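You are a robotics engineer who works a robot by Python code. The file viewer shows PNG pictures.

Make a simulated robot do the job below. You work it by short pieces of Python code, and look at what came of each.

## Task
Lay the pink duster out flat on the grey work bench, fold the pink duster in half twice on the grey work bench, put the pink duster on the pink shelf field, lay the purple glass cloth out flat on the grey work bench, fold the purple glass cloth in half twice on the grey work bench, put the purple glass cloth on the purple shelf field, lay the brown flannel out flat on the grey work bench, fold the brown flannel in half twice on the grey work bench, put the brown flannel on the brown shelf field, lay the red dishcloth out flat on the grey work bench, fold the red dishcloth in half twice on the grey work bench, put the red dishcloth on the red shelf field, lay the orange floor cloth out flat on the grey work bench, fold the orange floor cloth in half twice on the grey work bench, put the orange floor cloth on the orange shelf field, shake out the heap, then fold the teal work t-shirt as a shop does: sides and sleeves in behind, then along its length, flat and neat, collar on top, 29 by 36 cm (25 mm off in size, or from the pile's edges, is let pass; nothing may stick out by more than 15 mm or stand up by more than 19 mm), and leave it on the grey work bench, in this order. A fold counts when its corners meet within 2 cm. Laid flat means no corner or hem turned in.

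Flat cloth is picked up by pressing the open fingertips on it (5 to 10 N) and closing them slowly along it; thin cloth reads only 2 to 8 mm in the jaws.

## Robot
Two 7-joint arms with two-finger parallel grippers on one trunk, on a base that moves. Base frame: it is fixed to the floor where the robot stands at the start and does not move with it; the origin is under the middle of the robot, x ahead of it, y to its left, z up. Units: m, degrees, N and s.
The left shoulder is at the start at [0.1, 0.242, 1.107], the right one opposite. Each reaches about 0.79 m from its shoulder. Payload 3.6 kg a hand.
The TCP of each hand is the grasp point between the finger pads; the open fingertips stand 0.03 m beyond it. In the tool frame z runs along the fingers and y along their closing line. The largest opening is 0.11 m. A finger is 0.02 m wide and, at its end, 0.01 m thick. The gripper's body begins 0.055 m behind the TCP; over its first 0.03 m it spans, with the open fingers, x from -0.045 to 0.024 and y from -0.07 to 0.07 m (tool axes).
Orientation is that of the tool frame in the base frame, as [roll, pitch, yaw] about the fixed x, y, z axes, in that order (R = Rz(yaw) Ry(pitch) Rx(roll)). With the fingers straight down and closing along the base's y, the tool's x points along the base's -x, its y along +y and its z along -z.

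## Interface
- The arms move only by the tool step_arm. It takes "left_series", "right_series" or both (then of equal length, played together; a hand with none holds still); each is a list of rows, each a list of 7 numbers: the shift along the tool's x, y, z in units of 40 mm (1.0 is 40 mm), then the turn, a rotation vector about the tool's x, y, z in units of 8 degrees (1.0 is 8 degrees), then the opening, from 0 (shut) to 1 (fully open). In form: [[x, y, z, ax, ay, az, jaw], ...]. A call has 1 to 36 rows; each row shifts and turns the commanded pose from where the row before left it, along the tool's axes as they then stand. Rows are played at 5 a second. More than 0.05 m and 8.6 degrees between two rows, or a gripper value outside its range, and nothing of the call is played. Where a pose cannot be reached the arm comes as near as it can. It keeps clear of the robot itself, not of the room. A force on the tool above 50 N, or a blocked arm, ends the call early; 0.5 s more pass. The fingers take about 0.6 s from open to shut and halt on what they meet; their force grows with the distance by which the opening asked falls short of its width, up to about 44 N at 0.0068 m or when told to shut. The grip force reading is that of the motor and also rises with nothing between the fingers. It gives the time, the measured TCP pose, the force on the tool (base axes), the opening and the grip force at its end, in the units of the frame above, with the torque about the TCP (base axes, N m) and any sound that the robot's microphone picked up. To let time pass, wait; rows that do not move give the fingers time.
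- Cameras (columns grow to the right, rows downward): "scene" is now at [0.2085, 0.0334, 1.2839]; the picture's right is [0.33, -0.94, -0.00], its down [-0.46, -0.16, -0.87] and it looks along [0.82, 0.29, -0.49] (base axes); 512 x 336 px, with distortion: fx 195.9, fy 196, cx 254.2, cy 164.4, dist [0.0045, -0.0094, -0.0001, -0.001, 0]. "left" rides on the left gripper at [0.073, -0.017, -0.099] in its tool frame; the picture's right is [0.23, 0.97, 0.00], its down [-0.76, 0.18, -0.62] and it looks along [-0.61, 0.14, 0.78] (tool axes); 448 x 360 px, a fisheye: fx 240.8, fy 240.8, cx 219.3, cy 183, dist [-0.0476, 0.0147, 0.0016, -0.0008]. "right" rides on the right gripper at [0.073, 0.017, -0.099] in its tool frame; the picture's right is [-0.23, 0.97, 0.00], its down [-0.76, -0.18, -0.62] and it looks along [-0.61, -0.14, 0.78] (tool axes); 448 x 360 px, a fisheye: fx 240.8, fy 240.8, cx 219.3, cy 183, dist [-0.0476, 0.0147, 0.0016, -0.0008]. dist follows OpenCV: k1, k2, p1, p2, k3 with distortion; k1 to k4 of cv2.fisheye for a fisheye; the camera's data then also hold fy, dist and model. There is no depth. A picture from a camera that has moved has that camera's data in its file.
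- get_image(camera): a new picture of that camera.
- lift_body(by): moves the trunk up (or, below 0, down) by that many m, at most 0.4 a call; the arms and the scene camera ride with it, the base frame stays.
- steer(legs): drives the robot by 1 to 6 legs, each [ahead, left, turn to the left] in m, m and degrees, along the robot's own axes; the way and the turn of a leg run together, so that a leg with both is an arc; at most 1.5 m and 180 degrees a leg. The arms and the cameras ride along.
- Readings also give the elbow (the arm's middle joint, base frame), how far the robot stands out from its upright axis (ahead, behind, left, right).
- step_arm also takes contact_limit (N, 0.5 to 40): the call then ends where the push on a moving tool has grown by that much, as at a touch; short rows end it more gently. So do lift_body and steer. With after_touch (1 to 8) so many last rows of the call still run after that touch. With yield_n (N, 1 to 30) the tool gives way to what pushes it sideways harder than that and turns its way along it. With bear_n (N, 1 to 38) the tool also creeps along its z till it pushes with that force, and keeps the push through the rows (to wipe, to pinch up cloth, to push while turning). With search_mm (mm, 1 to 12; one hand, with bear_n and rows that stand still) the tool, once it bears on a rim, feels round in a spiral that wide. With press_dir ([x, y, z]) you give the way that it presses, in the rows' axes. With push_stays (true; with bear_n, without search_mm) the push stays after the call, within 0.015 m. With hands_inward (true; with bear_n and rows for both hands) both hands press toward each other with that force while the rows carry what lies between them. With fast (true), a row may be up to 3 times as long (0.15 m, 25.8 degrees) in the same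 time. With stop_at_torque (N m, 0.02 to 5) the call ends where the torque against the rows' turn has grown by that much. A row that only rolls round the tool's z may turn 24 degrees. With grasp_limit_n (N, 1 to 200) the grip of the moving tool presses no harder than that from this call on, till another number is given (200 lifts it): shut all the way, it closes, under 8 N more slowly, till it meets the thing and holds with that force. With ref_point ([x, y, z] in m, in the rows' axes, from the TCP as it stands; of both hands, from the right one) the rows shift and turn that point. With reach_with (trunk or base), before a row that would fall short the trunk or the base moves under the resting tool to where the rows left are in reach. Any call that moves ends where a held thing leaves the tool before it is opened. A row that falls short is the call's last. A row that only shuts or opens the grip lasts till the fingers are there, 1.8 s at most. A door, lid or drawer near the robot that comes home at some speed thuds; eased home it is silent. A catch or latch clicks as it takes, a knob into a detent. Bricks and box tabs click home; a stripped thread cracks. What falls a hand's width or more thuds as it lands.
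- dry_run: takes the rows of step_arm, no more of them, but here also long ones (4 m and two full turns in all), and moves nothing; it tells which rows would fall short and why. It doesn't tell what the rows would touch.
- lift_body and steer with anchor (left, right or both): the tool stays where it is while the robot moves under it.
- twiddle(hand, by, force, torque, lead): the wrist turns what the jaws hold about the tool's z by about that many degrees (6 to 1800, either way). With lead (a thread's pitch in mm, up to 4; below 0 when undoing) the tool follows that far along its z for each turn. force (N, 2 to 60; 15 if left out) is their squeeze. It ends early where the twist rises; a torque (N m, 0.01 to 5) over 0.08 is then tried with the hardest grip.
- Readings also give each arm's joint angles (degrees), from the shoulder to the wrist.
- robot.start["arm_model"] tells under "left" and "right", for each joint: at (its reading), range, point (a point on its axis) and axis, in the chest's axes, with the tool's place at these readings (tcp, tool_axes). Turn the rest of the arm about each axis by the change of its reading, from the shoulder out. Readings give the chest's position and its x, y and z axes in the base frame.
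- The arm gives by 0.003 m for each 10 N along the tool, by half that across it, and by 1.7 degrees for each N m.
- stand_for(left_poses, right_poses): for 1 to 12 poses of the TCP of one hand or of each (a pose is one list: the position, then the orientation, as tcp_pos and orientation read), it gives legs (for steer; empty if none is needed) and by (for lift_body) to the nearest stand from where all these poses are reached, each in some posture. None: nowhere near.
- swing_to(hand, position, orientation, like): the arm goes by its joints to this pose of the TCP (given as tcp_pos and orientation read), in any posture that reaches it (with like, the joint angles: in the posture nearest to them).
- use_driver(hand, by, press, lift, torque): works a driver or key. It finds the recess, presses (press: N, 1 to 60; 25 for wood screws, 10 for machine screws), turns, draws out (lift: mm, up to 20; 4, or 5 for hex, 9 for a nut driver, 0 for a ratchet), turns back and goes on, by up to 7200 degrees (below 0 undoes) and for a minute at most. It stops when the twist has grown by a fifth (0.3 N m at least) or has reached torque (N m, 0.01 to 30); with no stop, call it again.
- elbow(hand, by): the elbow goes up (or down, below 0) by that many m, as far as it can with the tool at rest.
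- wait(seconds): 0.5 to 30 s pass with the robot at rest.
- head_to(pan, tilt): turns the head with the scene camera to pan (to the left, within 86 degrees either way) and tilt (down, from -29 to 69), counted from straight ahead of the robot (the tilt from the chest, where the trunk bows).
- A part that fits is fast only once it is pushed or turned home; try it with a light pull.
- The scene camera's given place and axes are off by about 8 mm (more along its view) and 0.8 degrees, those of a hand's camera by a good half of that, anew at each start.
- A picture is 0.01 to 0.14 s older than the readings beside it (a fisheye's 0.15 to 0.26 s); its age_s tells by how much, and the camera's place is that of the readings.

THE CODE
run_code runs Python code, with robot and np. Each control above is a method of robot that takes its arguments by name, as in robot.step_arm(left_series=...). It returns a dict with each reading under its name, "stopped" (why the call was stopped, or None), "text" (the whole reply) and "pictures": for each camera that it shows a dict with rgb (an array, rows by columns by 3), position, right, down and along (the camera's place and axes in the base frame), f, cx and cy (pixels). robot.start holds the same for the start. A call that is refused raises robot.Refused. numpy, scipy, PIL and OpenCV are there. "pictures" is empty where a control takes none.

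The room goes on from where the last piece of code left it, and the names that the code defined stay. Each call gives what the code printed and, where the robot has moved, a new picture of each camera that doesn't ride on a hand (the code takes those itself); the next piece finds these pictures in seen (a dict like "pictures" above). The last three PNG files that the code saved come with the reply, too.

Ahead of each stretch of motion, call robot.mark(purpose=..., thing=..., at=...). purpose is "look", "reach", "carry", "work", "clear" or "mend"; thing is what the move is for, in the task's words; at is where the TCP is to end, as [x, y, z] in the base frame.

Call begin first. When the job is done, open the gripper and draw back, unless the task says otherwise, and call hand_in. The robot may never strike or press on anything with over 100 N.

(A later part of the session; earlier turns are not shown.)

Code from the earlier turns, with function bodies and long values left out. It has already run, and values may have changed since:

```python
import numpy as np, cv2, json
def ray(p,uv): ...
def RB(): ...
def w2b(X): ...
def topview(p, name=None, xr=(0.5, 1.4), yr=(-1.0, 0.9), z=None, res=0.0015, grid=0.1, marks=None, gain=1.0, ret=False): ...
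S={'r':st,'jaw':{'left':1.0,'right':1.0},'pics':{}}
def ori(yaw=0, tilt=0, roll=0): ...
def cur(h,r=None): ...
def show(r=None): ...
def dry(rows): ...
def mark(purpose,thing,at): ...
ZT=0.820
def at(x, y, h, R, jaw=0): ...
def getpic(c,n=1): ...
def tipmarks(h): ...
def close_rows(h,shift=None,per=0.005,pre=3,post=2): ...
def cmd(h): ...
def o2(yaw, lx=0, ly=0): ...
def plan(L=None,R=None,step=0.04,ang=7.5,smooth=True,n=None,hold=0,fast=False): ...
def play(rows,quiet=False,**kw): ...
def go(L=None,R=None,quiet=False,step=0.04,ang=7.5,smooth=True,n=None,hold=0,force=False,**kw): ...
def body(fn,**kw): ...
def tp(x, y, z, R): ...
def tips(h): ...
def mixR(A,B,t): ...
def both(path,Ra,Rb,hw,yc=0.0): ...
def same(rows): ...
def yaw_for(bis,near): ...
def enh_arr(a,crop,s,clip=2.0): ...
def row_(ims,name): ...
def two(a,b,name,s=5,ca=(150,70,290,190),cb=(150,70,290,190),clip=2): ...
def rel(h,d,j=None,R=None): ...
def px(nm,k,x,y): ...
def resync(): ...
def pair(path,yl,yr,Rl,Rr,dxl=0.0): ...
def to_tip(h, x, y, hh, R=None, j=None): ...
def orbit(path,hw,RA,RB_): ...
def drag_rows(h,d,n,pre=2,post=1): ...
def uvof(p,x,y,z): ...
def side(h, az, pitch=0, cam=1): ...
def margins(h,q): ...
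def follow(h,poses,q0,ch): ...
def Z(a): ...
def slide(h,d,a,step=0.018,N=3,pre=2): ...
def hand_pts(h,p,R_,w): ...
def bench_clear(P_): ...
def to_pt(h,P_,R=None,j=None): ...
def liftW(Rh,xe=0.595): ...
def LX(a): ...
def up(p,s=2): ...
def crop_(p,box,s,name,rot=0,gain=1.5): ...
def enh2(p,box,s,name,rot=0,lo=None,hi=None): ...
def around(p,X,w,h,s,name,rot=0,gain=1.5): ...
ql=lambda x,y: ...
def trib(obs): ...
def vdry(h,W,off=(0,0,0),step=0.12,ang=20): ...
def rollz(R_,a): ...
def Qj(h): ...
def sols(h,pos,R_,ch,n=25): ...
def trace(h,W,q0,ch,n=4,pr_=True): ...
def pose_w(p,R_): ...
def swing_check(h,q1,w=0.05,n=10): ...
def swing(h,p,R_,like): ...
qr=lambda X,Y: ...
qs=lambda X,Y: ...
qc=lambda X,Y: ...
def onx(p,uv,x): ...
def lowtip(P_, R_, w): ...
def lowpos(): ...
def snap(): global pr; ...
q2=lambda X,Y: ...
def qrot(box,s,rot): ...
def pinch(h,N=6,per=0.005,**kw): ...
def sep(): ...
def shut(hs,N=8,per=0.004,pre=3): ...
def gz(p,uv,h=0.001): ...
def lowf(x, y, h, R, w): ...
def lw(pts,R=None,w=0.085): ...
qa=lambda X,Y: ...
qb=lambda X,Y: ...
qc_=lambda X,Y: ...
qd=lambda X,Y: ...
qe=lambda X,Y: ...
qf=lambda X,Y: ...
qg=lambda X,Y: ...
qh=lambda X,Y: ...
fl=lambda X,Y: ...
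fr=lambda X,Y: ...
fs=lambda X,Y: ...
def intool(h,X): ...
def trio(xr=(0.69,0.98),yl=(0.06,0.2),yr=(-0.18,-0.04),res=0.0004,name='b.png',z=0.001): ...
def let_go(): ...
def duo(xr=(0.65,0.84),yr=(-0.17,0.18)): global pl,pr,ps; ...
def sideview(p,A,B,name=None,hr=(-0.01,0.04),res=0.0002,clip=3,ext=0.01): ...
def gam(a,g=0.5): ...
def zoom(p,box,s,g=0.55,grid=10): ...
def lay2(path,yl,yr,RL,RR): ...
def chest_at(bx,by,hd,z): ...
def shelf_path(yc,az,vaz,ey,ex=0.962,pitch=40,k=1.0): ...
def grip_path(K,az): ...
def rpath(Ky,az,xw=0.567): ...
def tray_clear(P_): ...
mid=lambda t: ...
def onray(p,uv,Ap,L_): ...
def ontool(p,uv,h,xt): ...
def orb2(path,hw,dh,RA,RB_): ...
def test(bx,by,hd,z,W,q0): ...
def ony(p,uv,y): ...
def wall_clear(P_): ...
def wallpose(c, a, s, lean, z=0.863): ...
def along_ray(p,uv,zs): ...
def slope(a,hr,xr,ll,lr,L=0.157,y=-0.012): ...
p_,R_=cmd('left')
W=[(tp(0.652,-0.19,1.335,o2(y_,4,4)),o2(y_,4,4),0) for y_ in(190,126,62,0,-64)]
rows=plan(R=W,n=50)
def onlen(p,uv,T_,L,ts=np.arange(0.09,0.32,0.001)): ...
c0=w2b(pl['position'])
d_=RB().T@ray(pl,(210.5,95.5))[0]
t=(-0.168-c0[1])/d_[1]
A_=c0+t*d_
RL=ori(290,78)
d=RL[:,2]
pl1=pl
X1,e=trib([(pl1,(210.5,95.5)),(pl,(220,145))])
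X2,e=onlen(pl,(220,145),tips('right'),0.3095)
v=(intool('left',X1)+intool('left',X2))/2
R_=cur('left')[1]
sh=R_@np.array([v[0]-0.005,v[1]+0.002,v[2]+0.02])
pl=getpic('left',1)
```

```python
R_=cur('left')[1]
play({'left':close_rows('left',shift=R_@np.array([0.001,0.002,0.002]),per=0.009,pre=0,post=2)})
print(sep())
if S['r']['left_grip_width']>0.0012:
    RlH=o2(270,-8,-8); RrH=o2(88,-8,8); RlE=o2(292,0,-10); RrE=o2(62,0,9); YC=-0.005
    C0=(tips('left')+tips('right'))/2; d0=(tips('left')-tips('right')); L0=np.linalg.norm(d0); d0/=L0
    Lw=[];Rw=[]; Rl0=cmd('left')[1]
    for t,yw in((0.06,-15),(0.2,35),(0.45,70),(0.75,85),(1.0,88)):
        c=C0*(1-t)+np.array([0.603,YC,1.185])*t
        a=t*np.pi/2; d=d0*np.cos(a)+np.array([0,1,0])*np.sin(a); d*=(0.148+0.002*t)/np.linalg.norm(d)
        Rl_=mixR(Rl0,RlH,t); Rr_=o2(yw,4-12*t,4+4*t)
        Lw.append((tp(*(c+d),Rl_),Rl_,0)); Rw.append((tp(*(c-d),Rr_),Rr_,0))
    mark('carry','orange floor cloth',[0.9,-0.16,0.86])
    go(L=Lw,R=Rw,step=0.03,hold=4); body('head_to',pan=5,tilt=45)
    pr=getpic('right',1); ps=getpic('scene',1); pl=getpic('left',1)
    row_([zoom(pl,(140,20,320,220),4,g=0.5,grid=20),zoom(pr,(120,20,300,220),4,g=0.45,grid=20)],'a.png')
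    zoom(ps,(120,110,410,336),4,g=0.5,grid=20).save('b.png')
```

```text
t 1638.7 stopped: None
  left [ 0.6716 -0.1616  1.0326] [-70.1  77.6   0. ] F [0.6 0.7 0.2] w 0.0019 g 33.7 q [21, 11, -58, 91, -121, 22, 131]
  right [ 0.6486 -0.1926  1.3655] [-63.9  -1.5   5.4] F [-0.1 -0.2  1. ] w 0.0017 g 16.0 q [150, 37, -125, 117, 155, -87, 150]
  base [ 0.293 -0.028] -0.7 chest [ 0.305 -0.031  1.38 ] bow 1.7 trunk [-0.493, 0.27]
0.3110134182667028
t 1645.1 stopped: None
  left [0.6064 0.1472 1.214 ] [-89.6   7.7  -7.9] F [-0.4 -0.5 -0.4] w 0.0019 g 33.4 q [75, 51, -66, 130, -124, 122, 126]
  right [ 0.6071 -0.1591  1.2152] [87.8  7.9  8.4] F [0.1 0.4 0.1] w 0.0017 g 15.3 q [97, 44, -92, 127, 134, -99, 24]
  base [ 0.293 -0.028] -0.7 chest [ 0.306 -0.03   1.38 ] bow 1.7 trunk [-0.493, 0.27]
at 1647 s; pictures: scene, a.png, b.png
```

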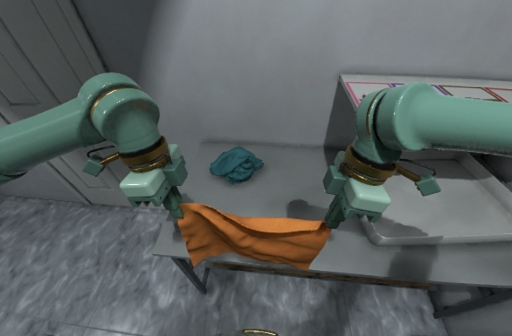

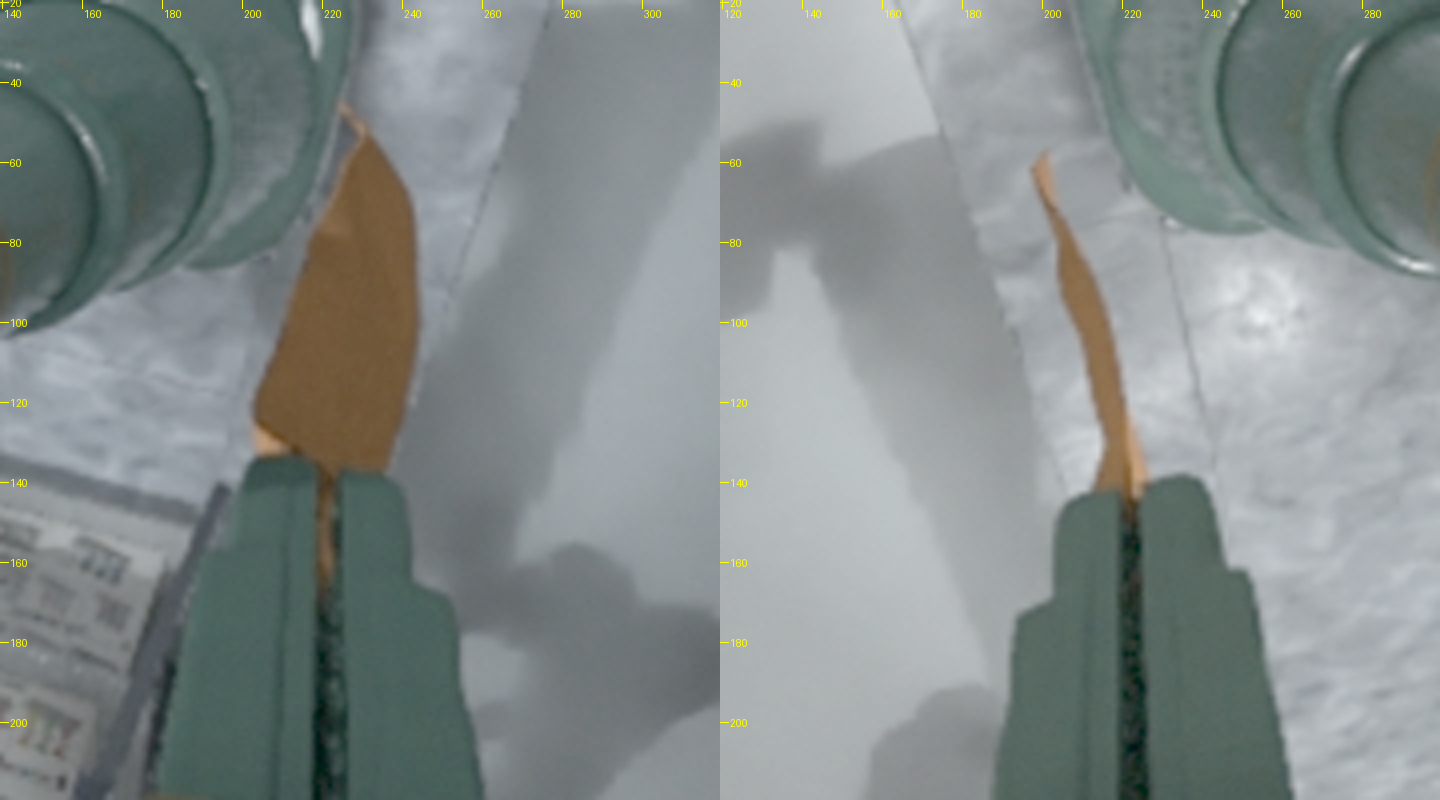

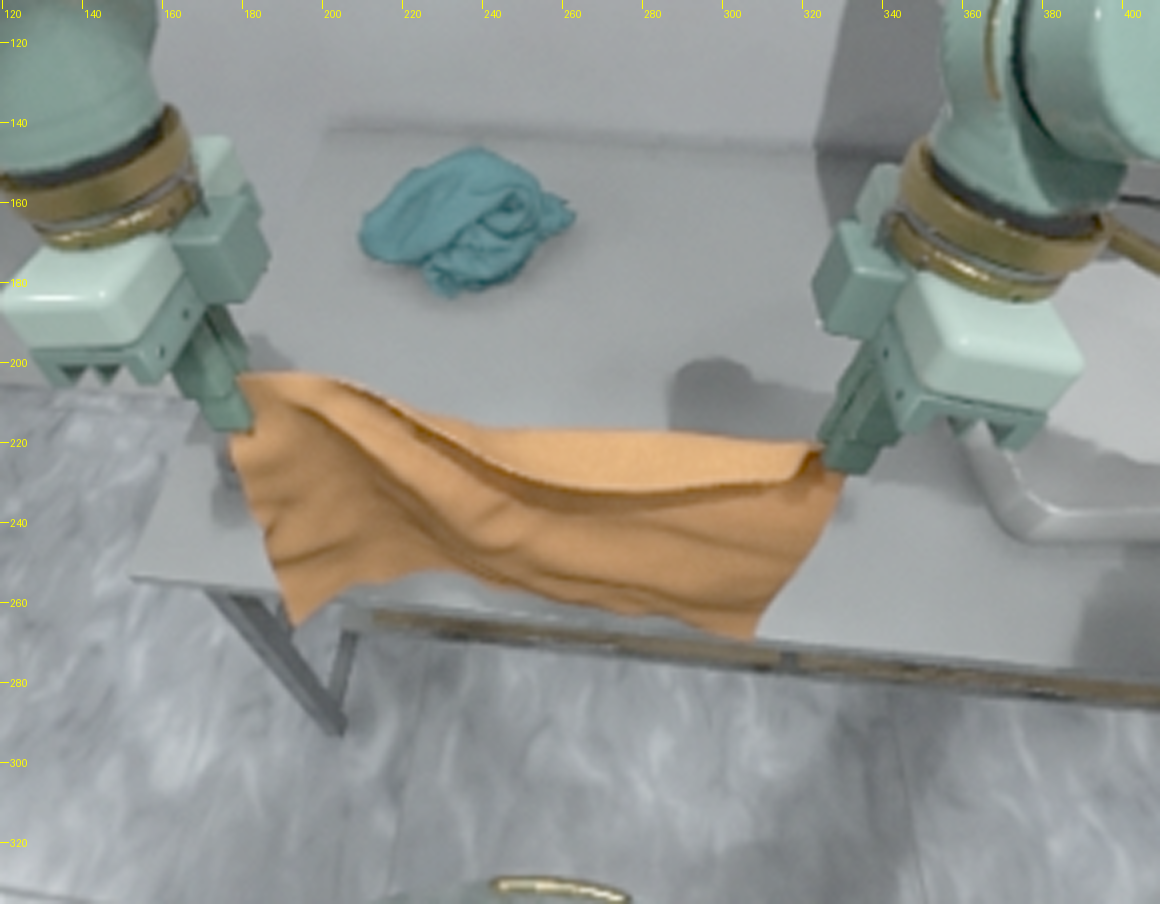

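```python
hw=0.156; RlH=o2(270,-8,-3)
r=go(**both([(0.585,0.362,0)],(RlH,RrH),(RlE,RrE),hw,YC),step=0.012,hold=3); print(r['left_mean force'],r['right_mean force'])
ps=getpic('scene',1); zoom(ps,(120,150,410,336),4,g=0.5,grid=20).save('a.png')
body('lift_body',by=-0.18); show()
pr=getpic('right',1); ps=getpic('scene',1); pl=getpic('left',1)
zoom(ps,(120,150,410,336),4,g=0.5,grid=20).save('b.png')
row_([zoom(pl,(140,20,320,220),4,g=0.5,grid=20),zoom(pr,(120,20,300,220),4,g=0.45,grid=20)],'c.png')
```

```text
t 1648.1 stopped: None
  left [0.5891 0.1529 1.2125] [-90.    2.8  -8. ] F [-0.2 -0.2 -0.8] w 0.0019 g 33.6 q [78, 50, -70, 133, -126, 127, 128]
  right [ 0.5905 -0.1662  1.2112] [87.8  7.9  8.4] F [ 0.4  1.2 -0.1] w 0.0017 g 15.8 q [97, 46, -92, 131, 133, -98, 26]
  base [ 0.293 -0.028] -0.7 chest [ 0.306 -0.03   1.38 ] bow 1.7 trunk [-0.493, 0.27]
[-0.17, 0.11, -0.17] [0.16, -0.17, -0.2]
t 1651.7 stopped: None
  left [0.5886 0.1526 1.0327] [-90.    2.8  -8. ] F [ 0.3 -0.3  0.8] w 0.0019 g 34.0 q [80, 51, -66, 141, -127, 128, 133]
  right [ 0.5892 -0.1656  1.0323] [87.6  7.8  8.2] F [ 0.2 -0.3 -0.2] w 0.0017 g 16.0 q [106, 47, -94, 138, 131, -94, 30]
  base [ 0.293 -0.028] -0.7 chest [ 0.342 -0.03   1.202] bow 7.7 trunk [-0.313, 0.45]
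at 1652 s; pictures: scene, a.png, b.png, c.png
```

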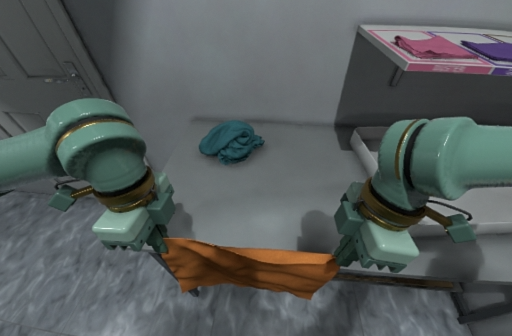

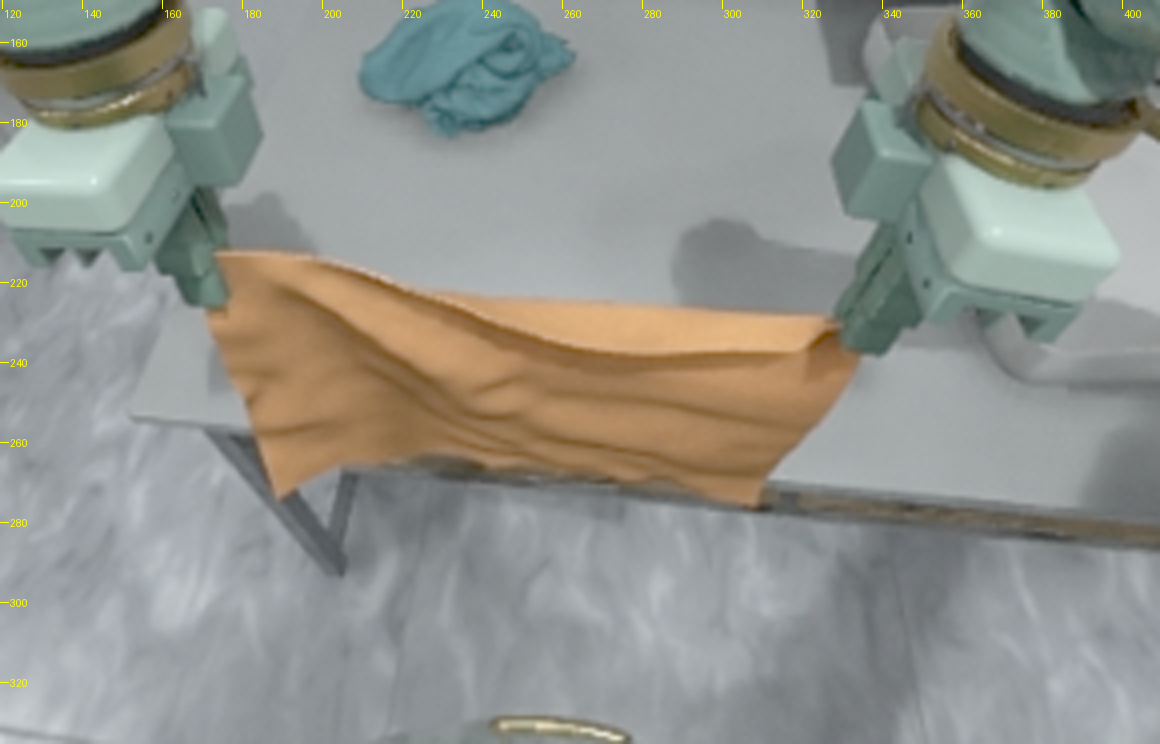

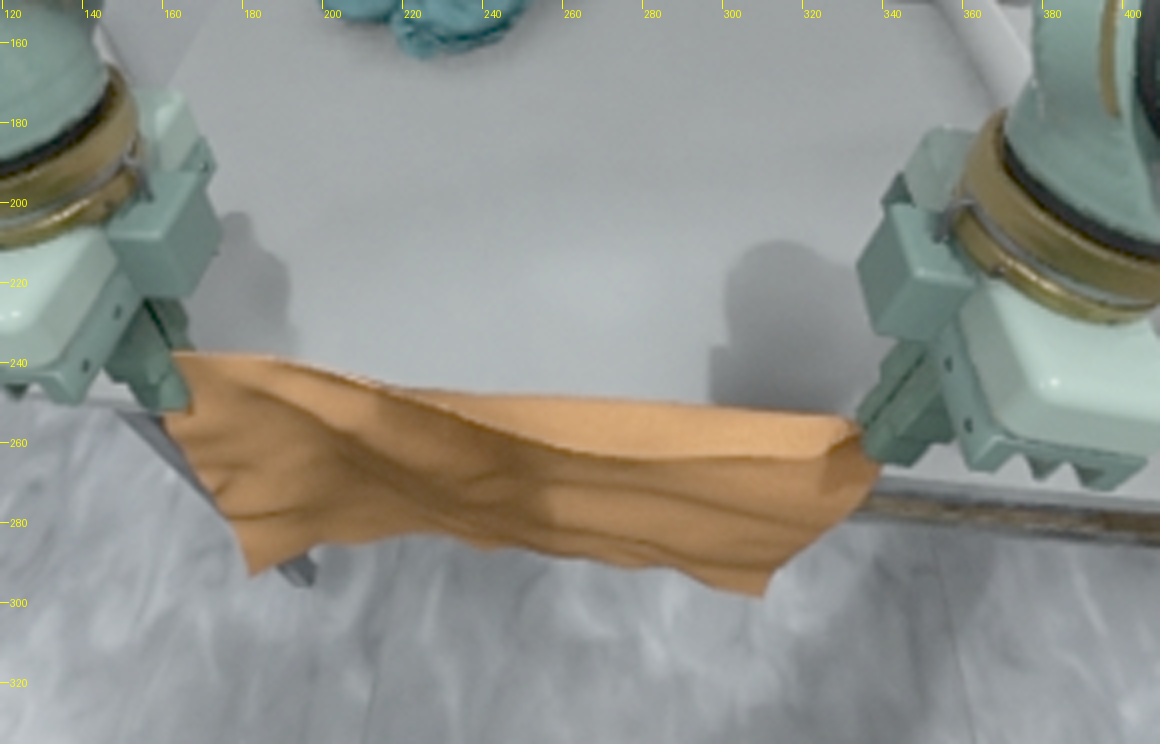

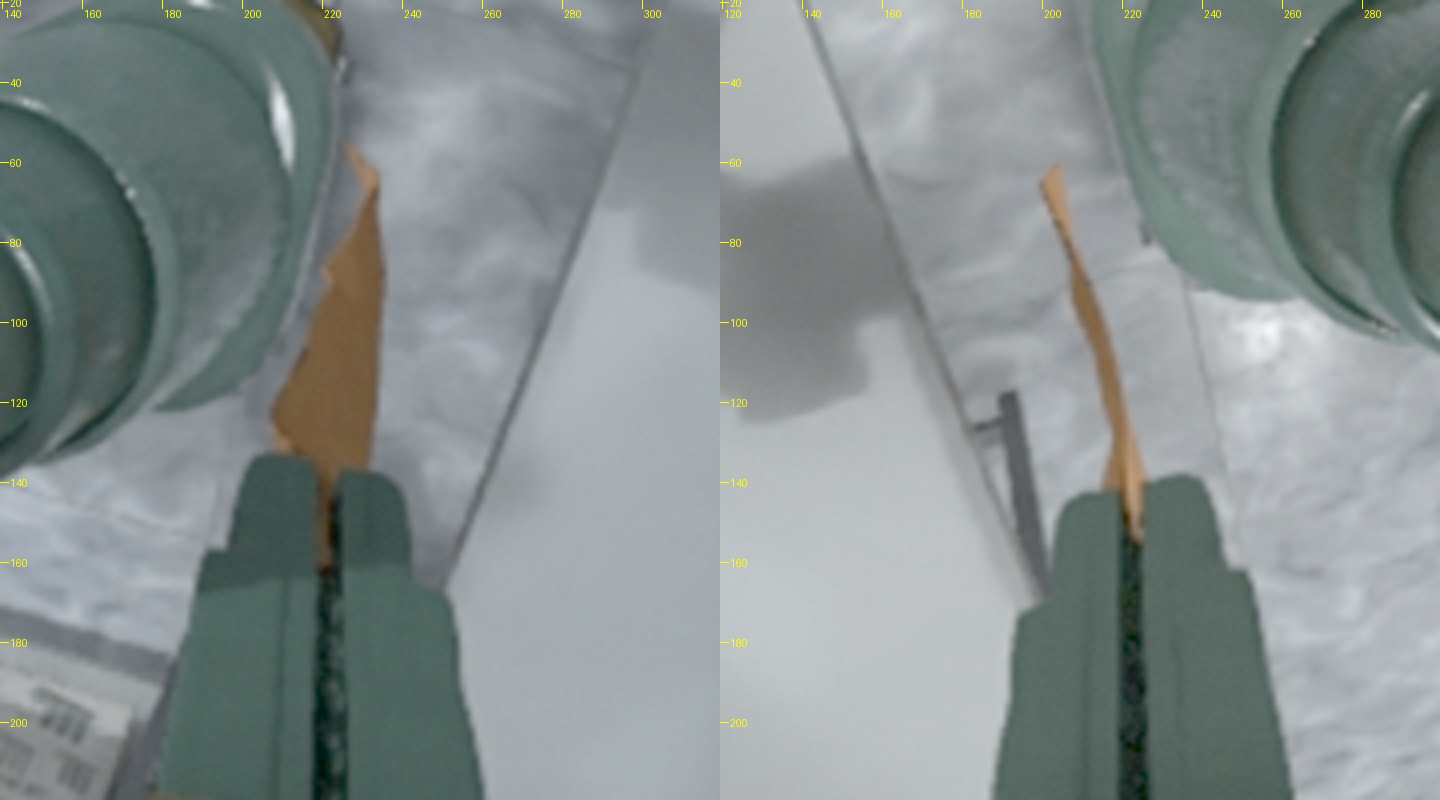

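```python
RlH=o2(270,-8,-6); RrH=o2(88,-8,11)
Wd=both([(0.60,0.168,0)],(RlH,RrH),(RlE,RrE),0.1585,YC)
W2=both([(0.628,0.147,0),(0.67,0.125,0.1),(0.70,0.108,0.2)],(RlH,RrH),(RlE,RrE),0.160,YC)
r=go(L=Wd['L']+W2['L'],R=Wd['R']+W2['R'],step=0.02,hold=3)
print(r['left_mean force'],r['right_mean force'])
ps=getpic('scene',2)
zoom(ps,(120,150,410,336),4,g=0.5,grid=20).save('b.png')
```

```text
t 1654.5 stopped: None
  left [0.7034 0.159  0.955 ] [-85.2   6.5  -7.2] F [ 0.2 -1.1  0. ] w 0.0019 g 33.5 q [73, 49, -70, 116, -134, 115, 121]
  right [ 0.704  -0.172   0.9557] [82.3  9.8  7.7] F [-0.5  1.   0. ] w 0.0017 g 15.6 q [93, 44, -95, 114, 120, -91, 13]
  base [ 0.293 -0.028] -0.7 chest [ 0.342 -0.03   1.202] bow 7.7 trunk [-0.313, 0.45]
[0.88, -0.81, -0.39] [-0.51, 1.3, 0.0]
at 1655 s; pictures: scene, b.png
```

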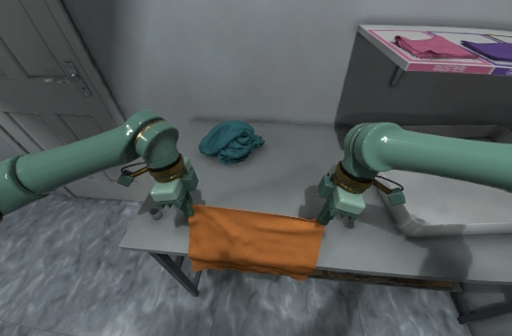

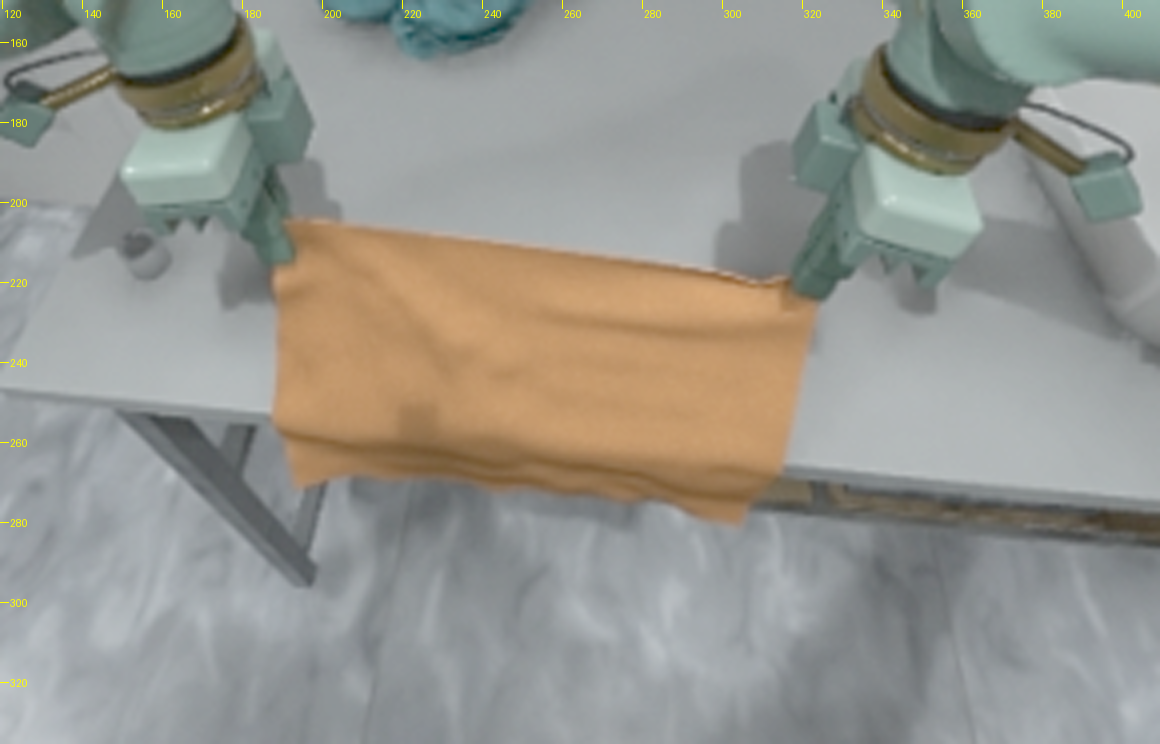

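```python
RlE=o2(288,0,-6); RrE=o2(58,0,9)
Wd=both([(0.77,0.07,0.45),(0.85,0.032,.8),(0.895,0.012,1)],(RlH,RrH),(RlE,RrE),0.158,YC)
for i,dx in enumerate((0.002,0.005,0.007)): Wd['R'][i]=(Wd['R'][i][0]+np.array([dx,0.0003*i,0]),*Wd['R'][i][1:])
r=go(**Wd,step=0.028,hold=2)
pr=getpic('right',2); ps=getpic('scene',3); pl=getpic('left',2)
topview(ps,'b.png',xr=(0.6,0.98),yr=(-0.22,0.22),res=0.0004,grid=0.02,gain=1.5,z=ZT+0.002)
row_([zoom(pl,(100,40,330,240),3.6,g=0.5,grid=20),zoom(pr,(110,40,340,240),3.6,g=0.45,grid=20)],'a.png')
```

```text
t 1657.3 stopped: None
  left [0.8944 0.1566 0.8628] [-71.8   5.9  -1.8] F [-0.1 -0.4 -0.4] w 0.0019 g 33.3 q [73, 24, -71, 59, -138, 98, 110]
  right [ 0.9018 -0.1678  0.8606] [57.5  7.5  4.6] F [-0.7 -0.2 -0.4] w 0.0017 g 15.8 q [82, 16, -91, 51, 114, -85, 0]
  base [ 0.293 -0.028] -0.7 chest [ 0.342 -0.03   1.202] bow 7.7 trunk [-0.313, 0.45]
at 1657 s; pictures: scene, b.png, a.png
```

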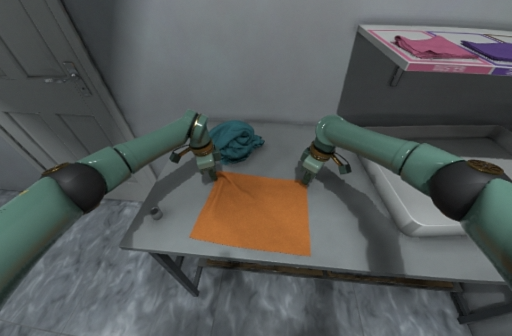

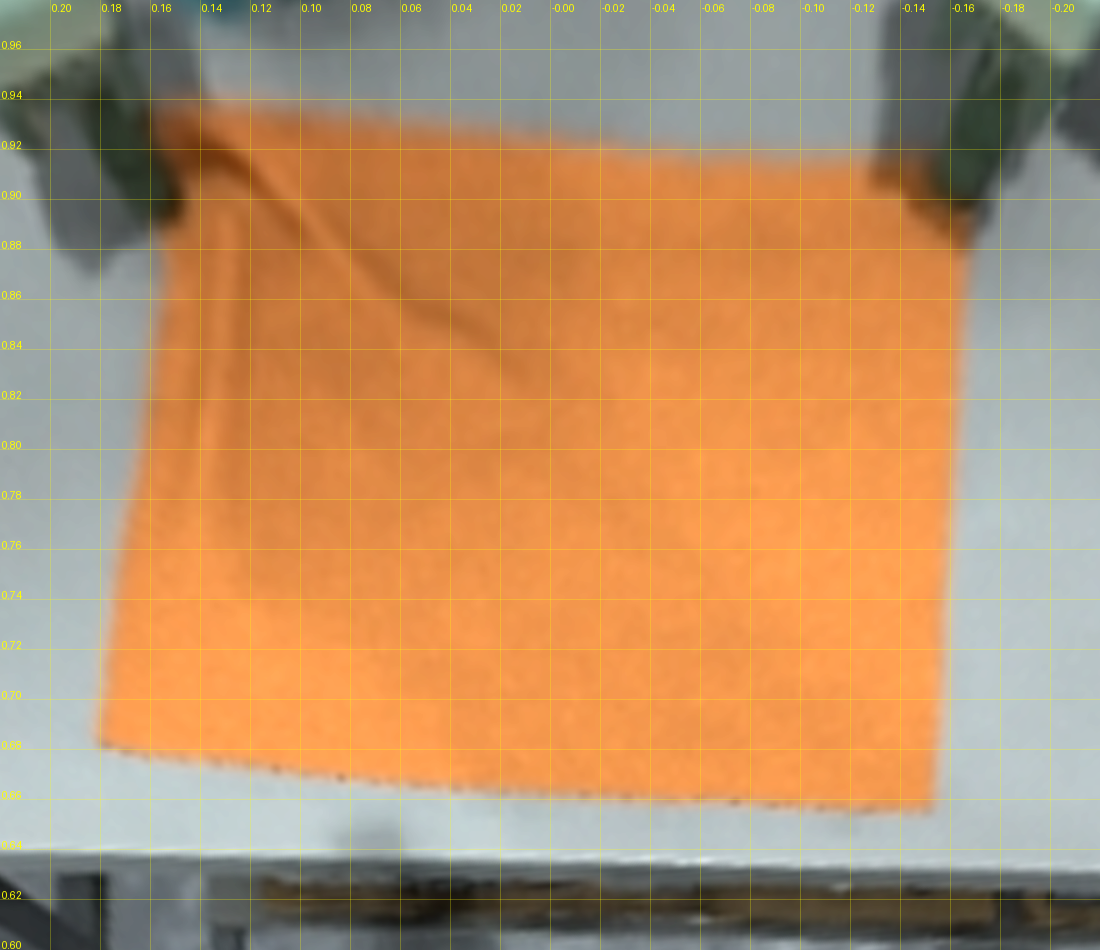

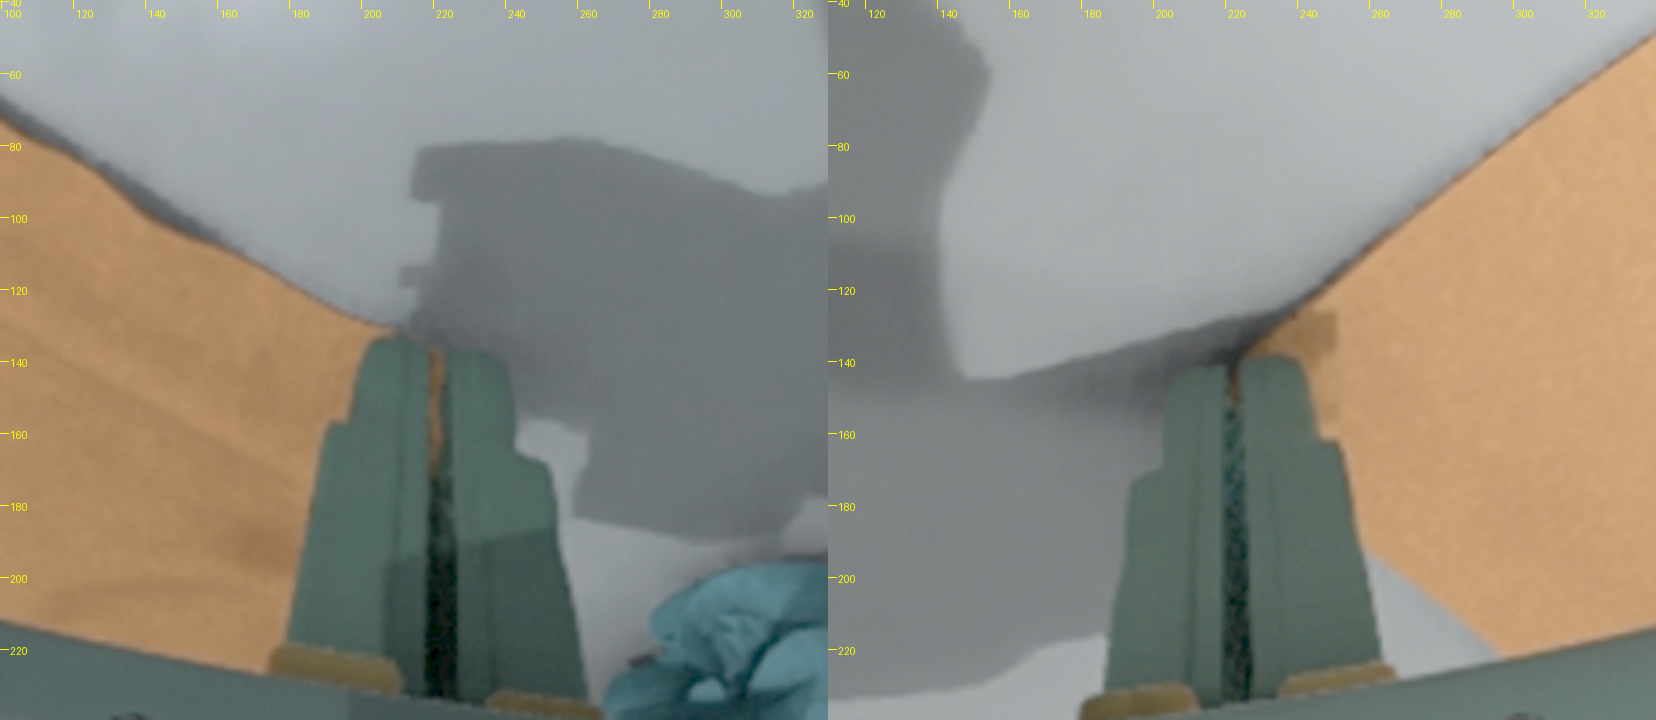

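```python
mark('clear','orange floor cloth',[0.88,-0.17,0.91])
go(L=[rel('left',[0.002,0,-0.002],0.14)],R=[rel('right',[0.001,-0.001,-0.002],0.14)],hold=1,quiet=True)
go(L=[rel('left',[0.036,0.010,-0.003],0.14)],R=[rel('right',[0.024,-0.014,-0.002],0.14)],step=0.008,hold=1,quiet=True)
go(L=[rel('left',[0.003,0.004,0.025],0.2),(at(0.885,0.155,0.06,o2(265)),o2(265),0.33)],R=[rel('right',[0.002,-0.003,0.022],0.2),(at(0.86,-0.17,0.06,o2(65)),o2(65),0.33)],step=0.025,hold=1)
pr=getpic('right',3); ps=getpic('scene',3); pl=getpic('left',3)
trio(xr=(0.64,0.98),yl=(0.08,0.22),yr=(-0.22,-0.08),name='a.png')
row_([zoom(pl,(100,40,330,240),3.6,g=0.5,grid=20),zoom(pr,(110,40,340,240),3.6,g=0.45,grid=20)],'b.png')
```

```text
t 1661.4 stopped: None
  left [0.8834 0.1554 0.9115] [-94.8  -0.4   0. ] F [0.  0.5 0.4] w 0.0359 g 0.0 q [82, 26, -80, 67, -138, 106, 92]
  right [ 0.8608 -0.1701  0.9068] [64.8 -0.2 -0.2] F [-0.3 -0.8 -0.5] w 0.0367 g 0.0 q [90, 23, -96, 72, 114, -95, 14]
  base [ 0.293 -0.028] -0.7 chest [ 0.342 -0.03   1.2  ] bow 7.8 trunk [-0.313, 0.45]
at 1661 s; pictures: scene, a.png, b.png
```

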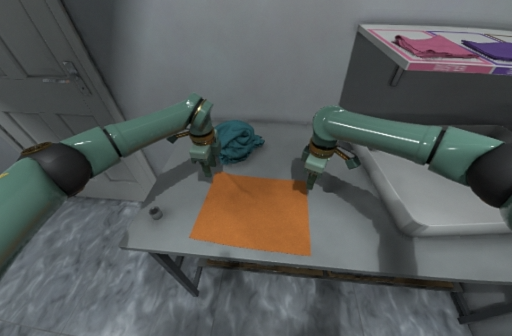

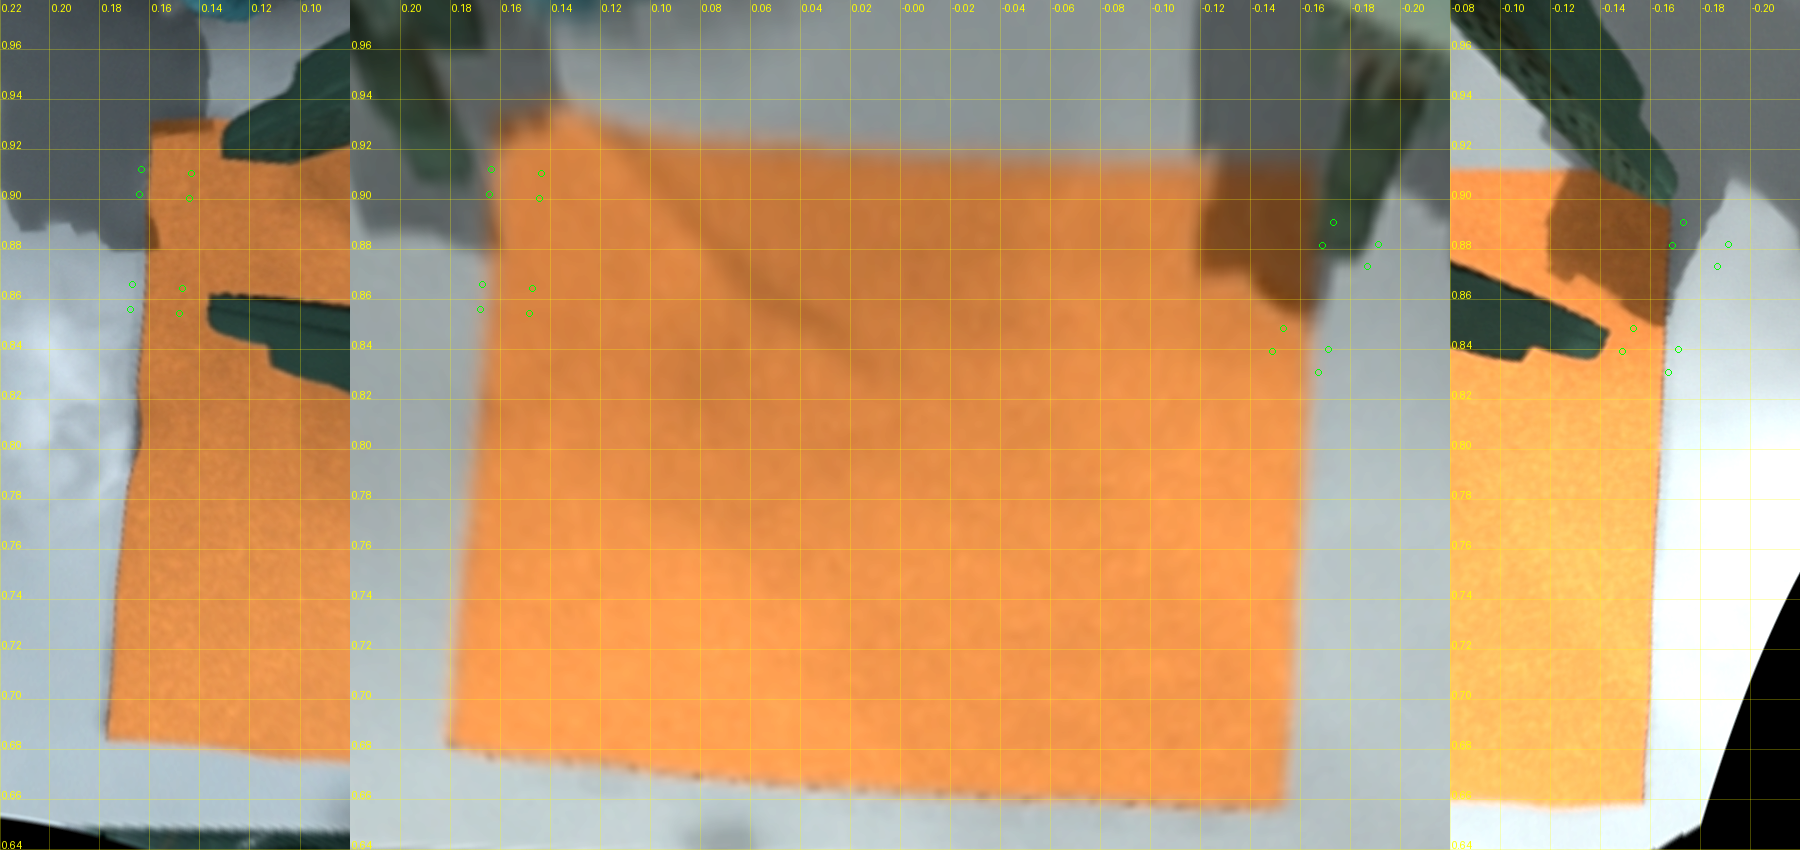

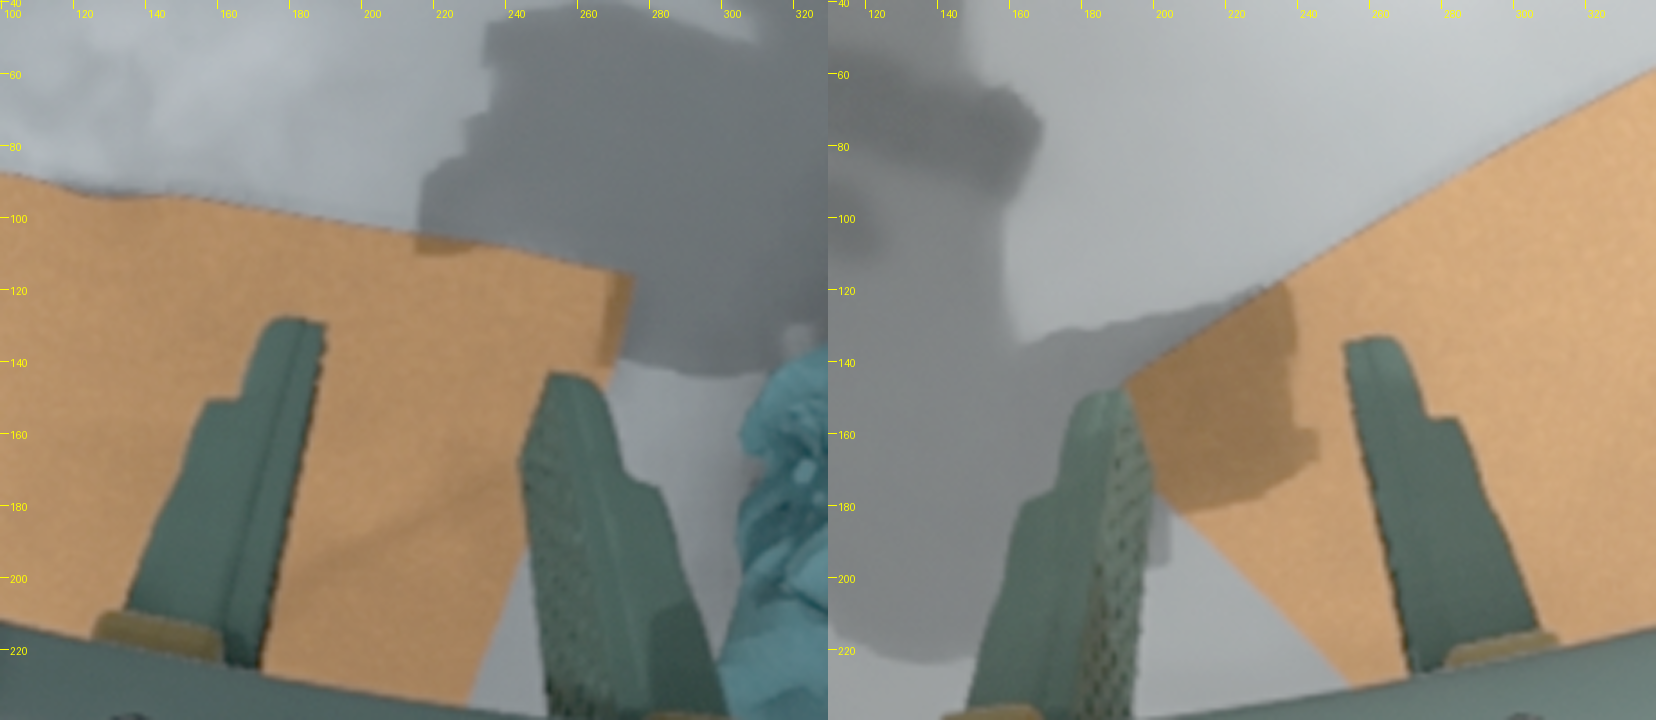

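```python
J=0.042/0.11; Rf=Z(-3.4)@o2(180,6); Rn=Z(-3.4)@o2(0,2)
mark('reach','orange floor cloth',at(0.668,0.011,0.002,Rn,J))
Lw=[(at(0.885,0.10,0.062,o2(232,2),J),o2(232,2),J),(at(0.90,0.035,0.055,o2(198,4),J),o2(198,4),J),(at(0.911,-0.002,0.033,o2(179,5.5),J),o2(179,5.5),J),(at(0.913,-0.004,0.018,Rf,J),Rf,J)]
Rw=[(at(0.78,-0.14,0.065,o2(48),J),o2(48),J),(at(0.705,-0.07,0.055,o2(22),J),o2(22),J),(at(0.671,0.002,0.033,o2(0,2),J),o2(0,2),J),(at(0.668,0.011,0.018,Rn,J),Rn,J)]
r=go(L=Lw,R=Rw,step=0.03,hold=1)
duo(xr=(0.64,0.95),yr=(-0.19,0.2)); print(tips('left'),tips('right'))
```

```text
t 1664.7 stopped: None
  left [ 0.9098 -0.0043  0.8689] [176.7  -6.   -0.2] F [ 0.4 -0.5  0.7] w 0.041 g 0.2 q [84, -2, -92, 39, -128, 88, 15]
  right [0.6693 0.0103 0.8654] [-3.3  2.  -0.3] F [ 0.5 -0.3  0.2] w 0.0418 g 0.0 q [95, 1, -114, 98, 104, -80, 126]
  base [ 0.293 -0.028] -0.7 chest [ 0.342 -0.03   1.2  ] bow 7.8 trunk [-0.313, 0.45]
[ 0.91292022 -0.00434211  0.83906452] [0.67029971 0.01007392 0.83541869]
at 1665 s; pictures: scene, a.png
```

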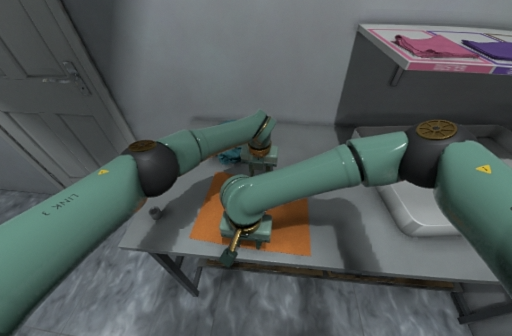

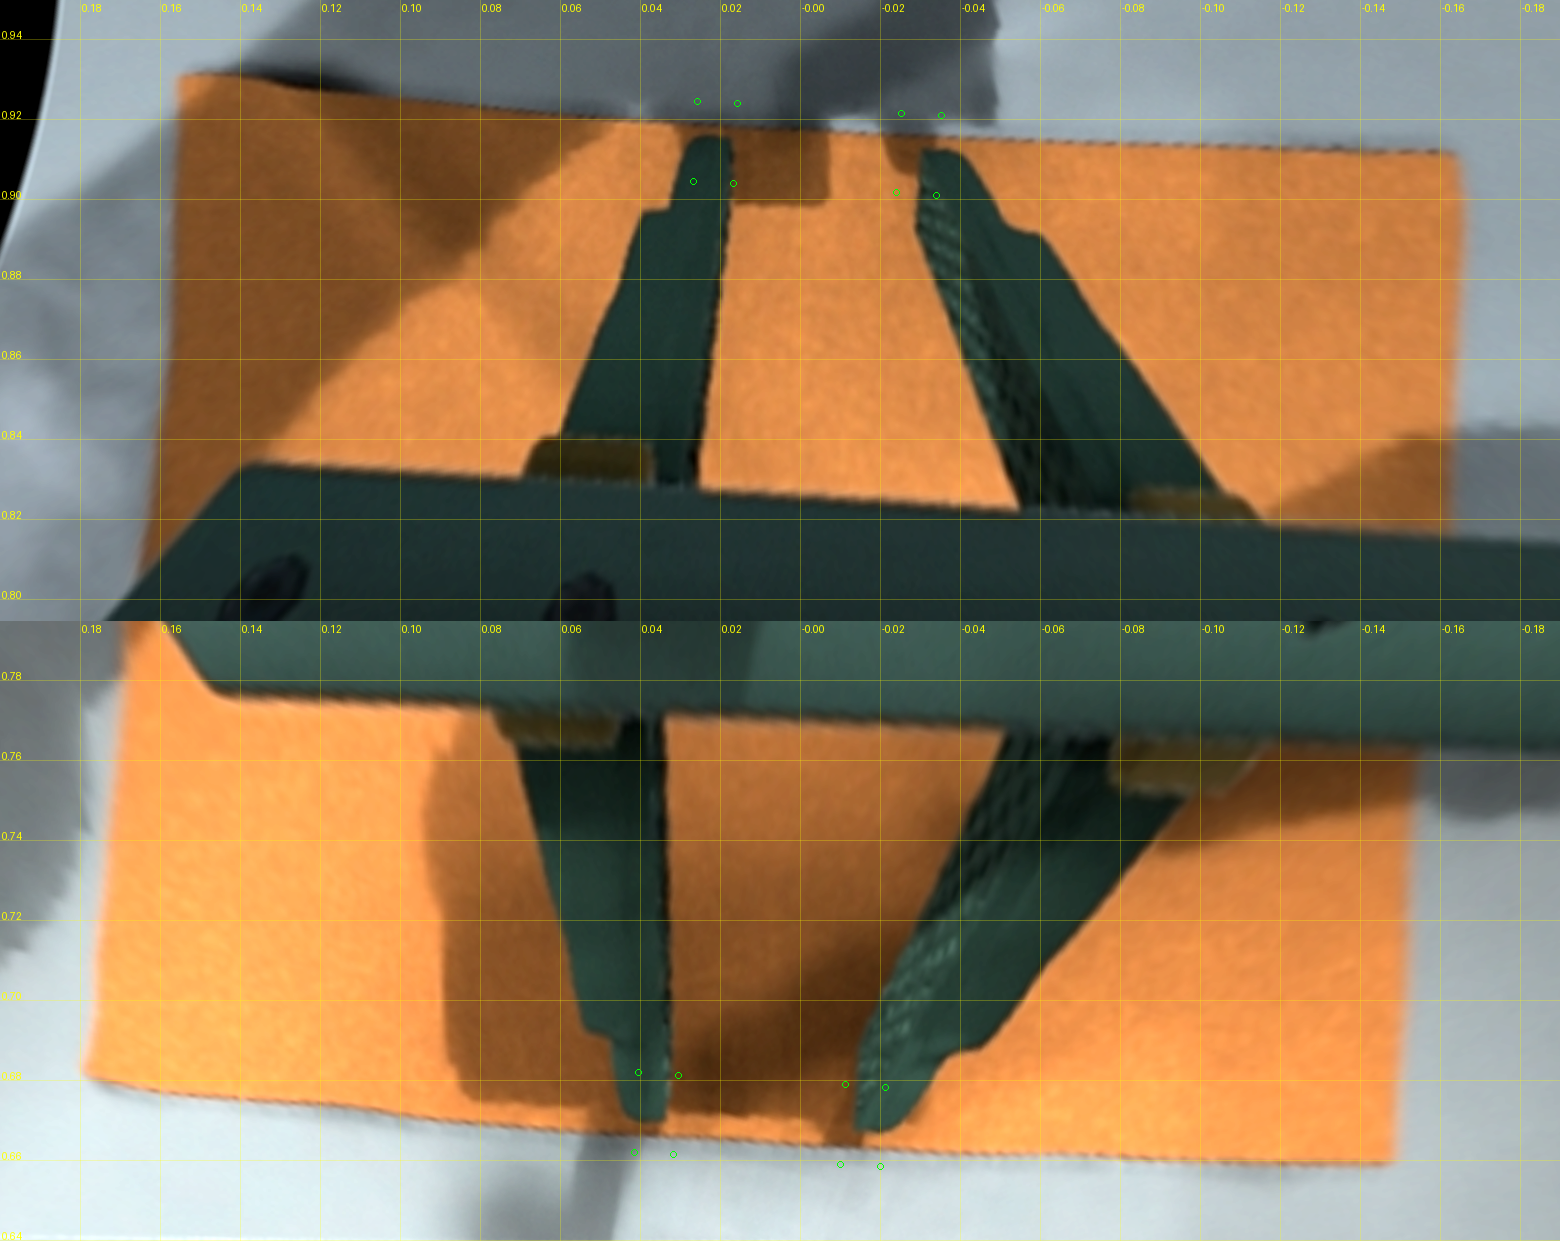

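```python
mark('work','orange floor cloth',at(0.669,0.013,0.002,Rn,J))
go(L=[to_tip('left',0.9135,-0.004,0.009,Rf,J),to_tip('left',0.9135,-0.004,0.002,Rf,J)],R=[to_tip('right',0.669,0.0132,0.008,Rn,J),to_tip('right',0.669,0.0132,0.002,Rn,J)],step=0.012,hold=1,quiet=True)
r=shut(['left','right'],N=6,per=0.0035,pre=4)
duo(xr=(0.64,0.95),yr=(-0.19,0.2)); print(tips('left'),tips('right'))
pl=getpic('left',8); pr=getpic('right',8)
row_([zoom(pl,(185,120,260,200),9,0.35,10),zoom(pr,(185,120,260,200),9,0.35,10)],'b.png')
```

```text
t 1672.7 stopped: None
  left [ 0.9109 -0.0037  0.8519] [ 1.768e+02 -5.900e+00 -1.000e-01] F [-1.   0.2  5.5] w 0.0023 g 44.0 q [82, -4, -91, 34, -128, 86, 13]
  right [0.6654 0.0138 0.8519] [-3.7  2.1  0.2] F [-0.1  0.7  5.3] w 0.0021 g 44.1 q [93, 0, -114, 97, 102, -79, 126]
  base [ 0.293 -0.028] -0.7 chest [ 0.341 -0.03   1.2  ] bow 7.8 trunk [-0.313, 0.45]
[ 0.91402396 -0.00379622  0.82205896] [0.66653691 0.0138471  0.82192033]
at 1673 s; pictures: scene, a.png, b.png
```

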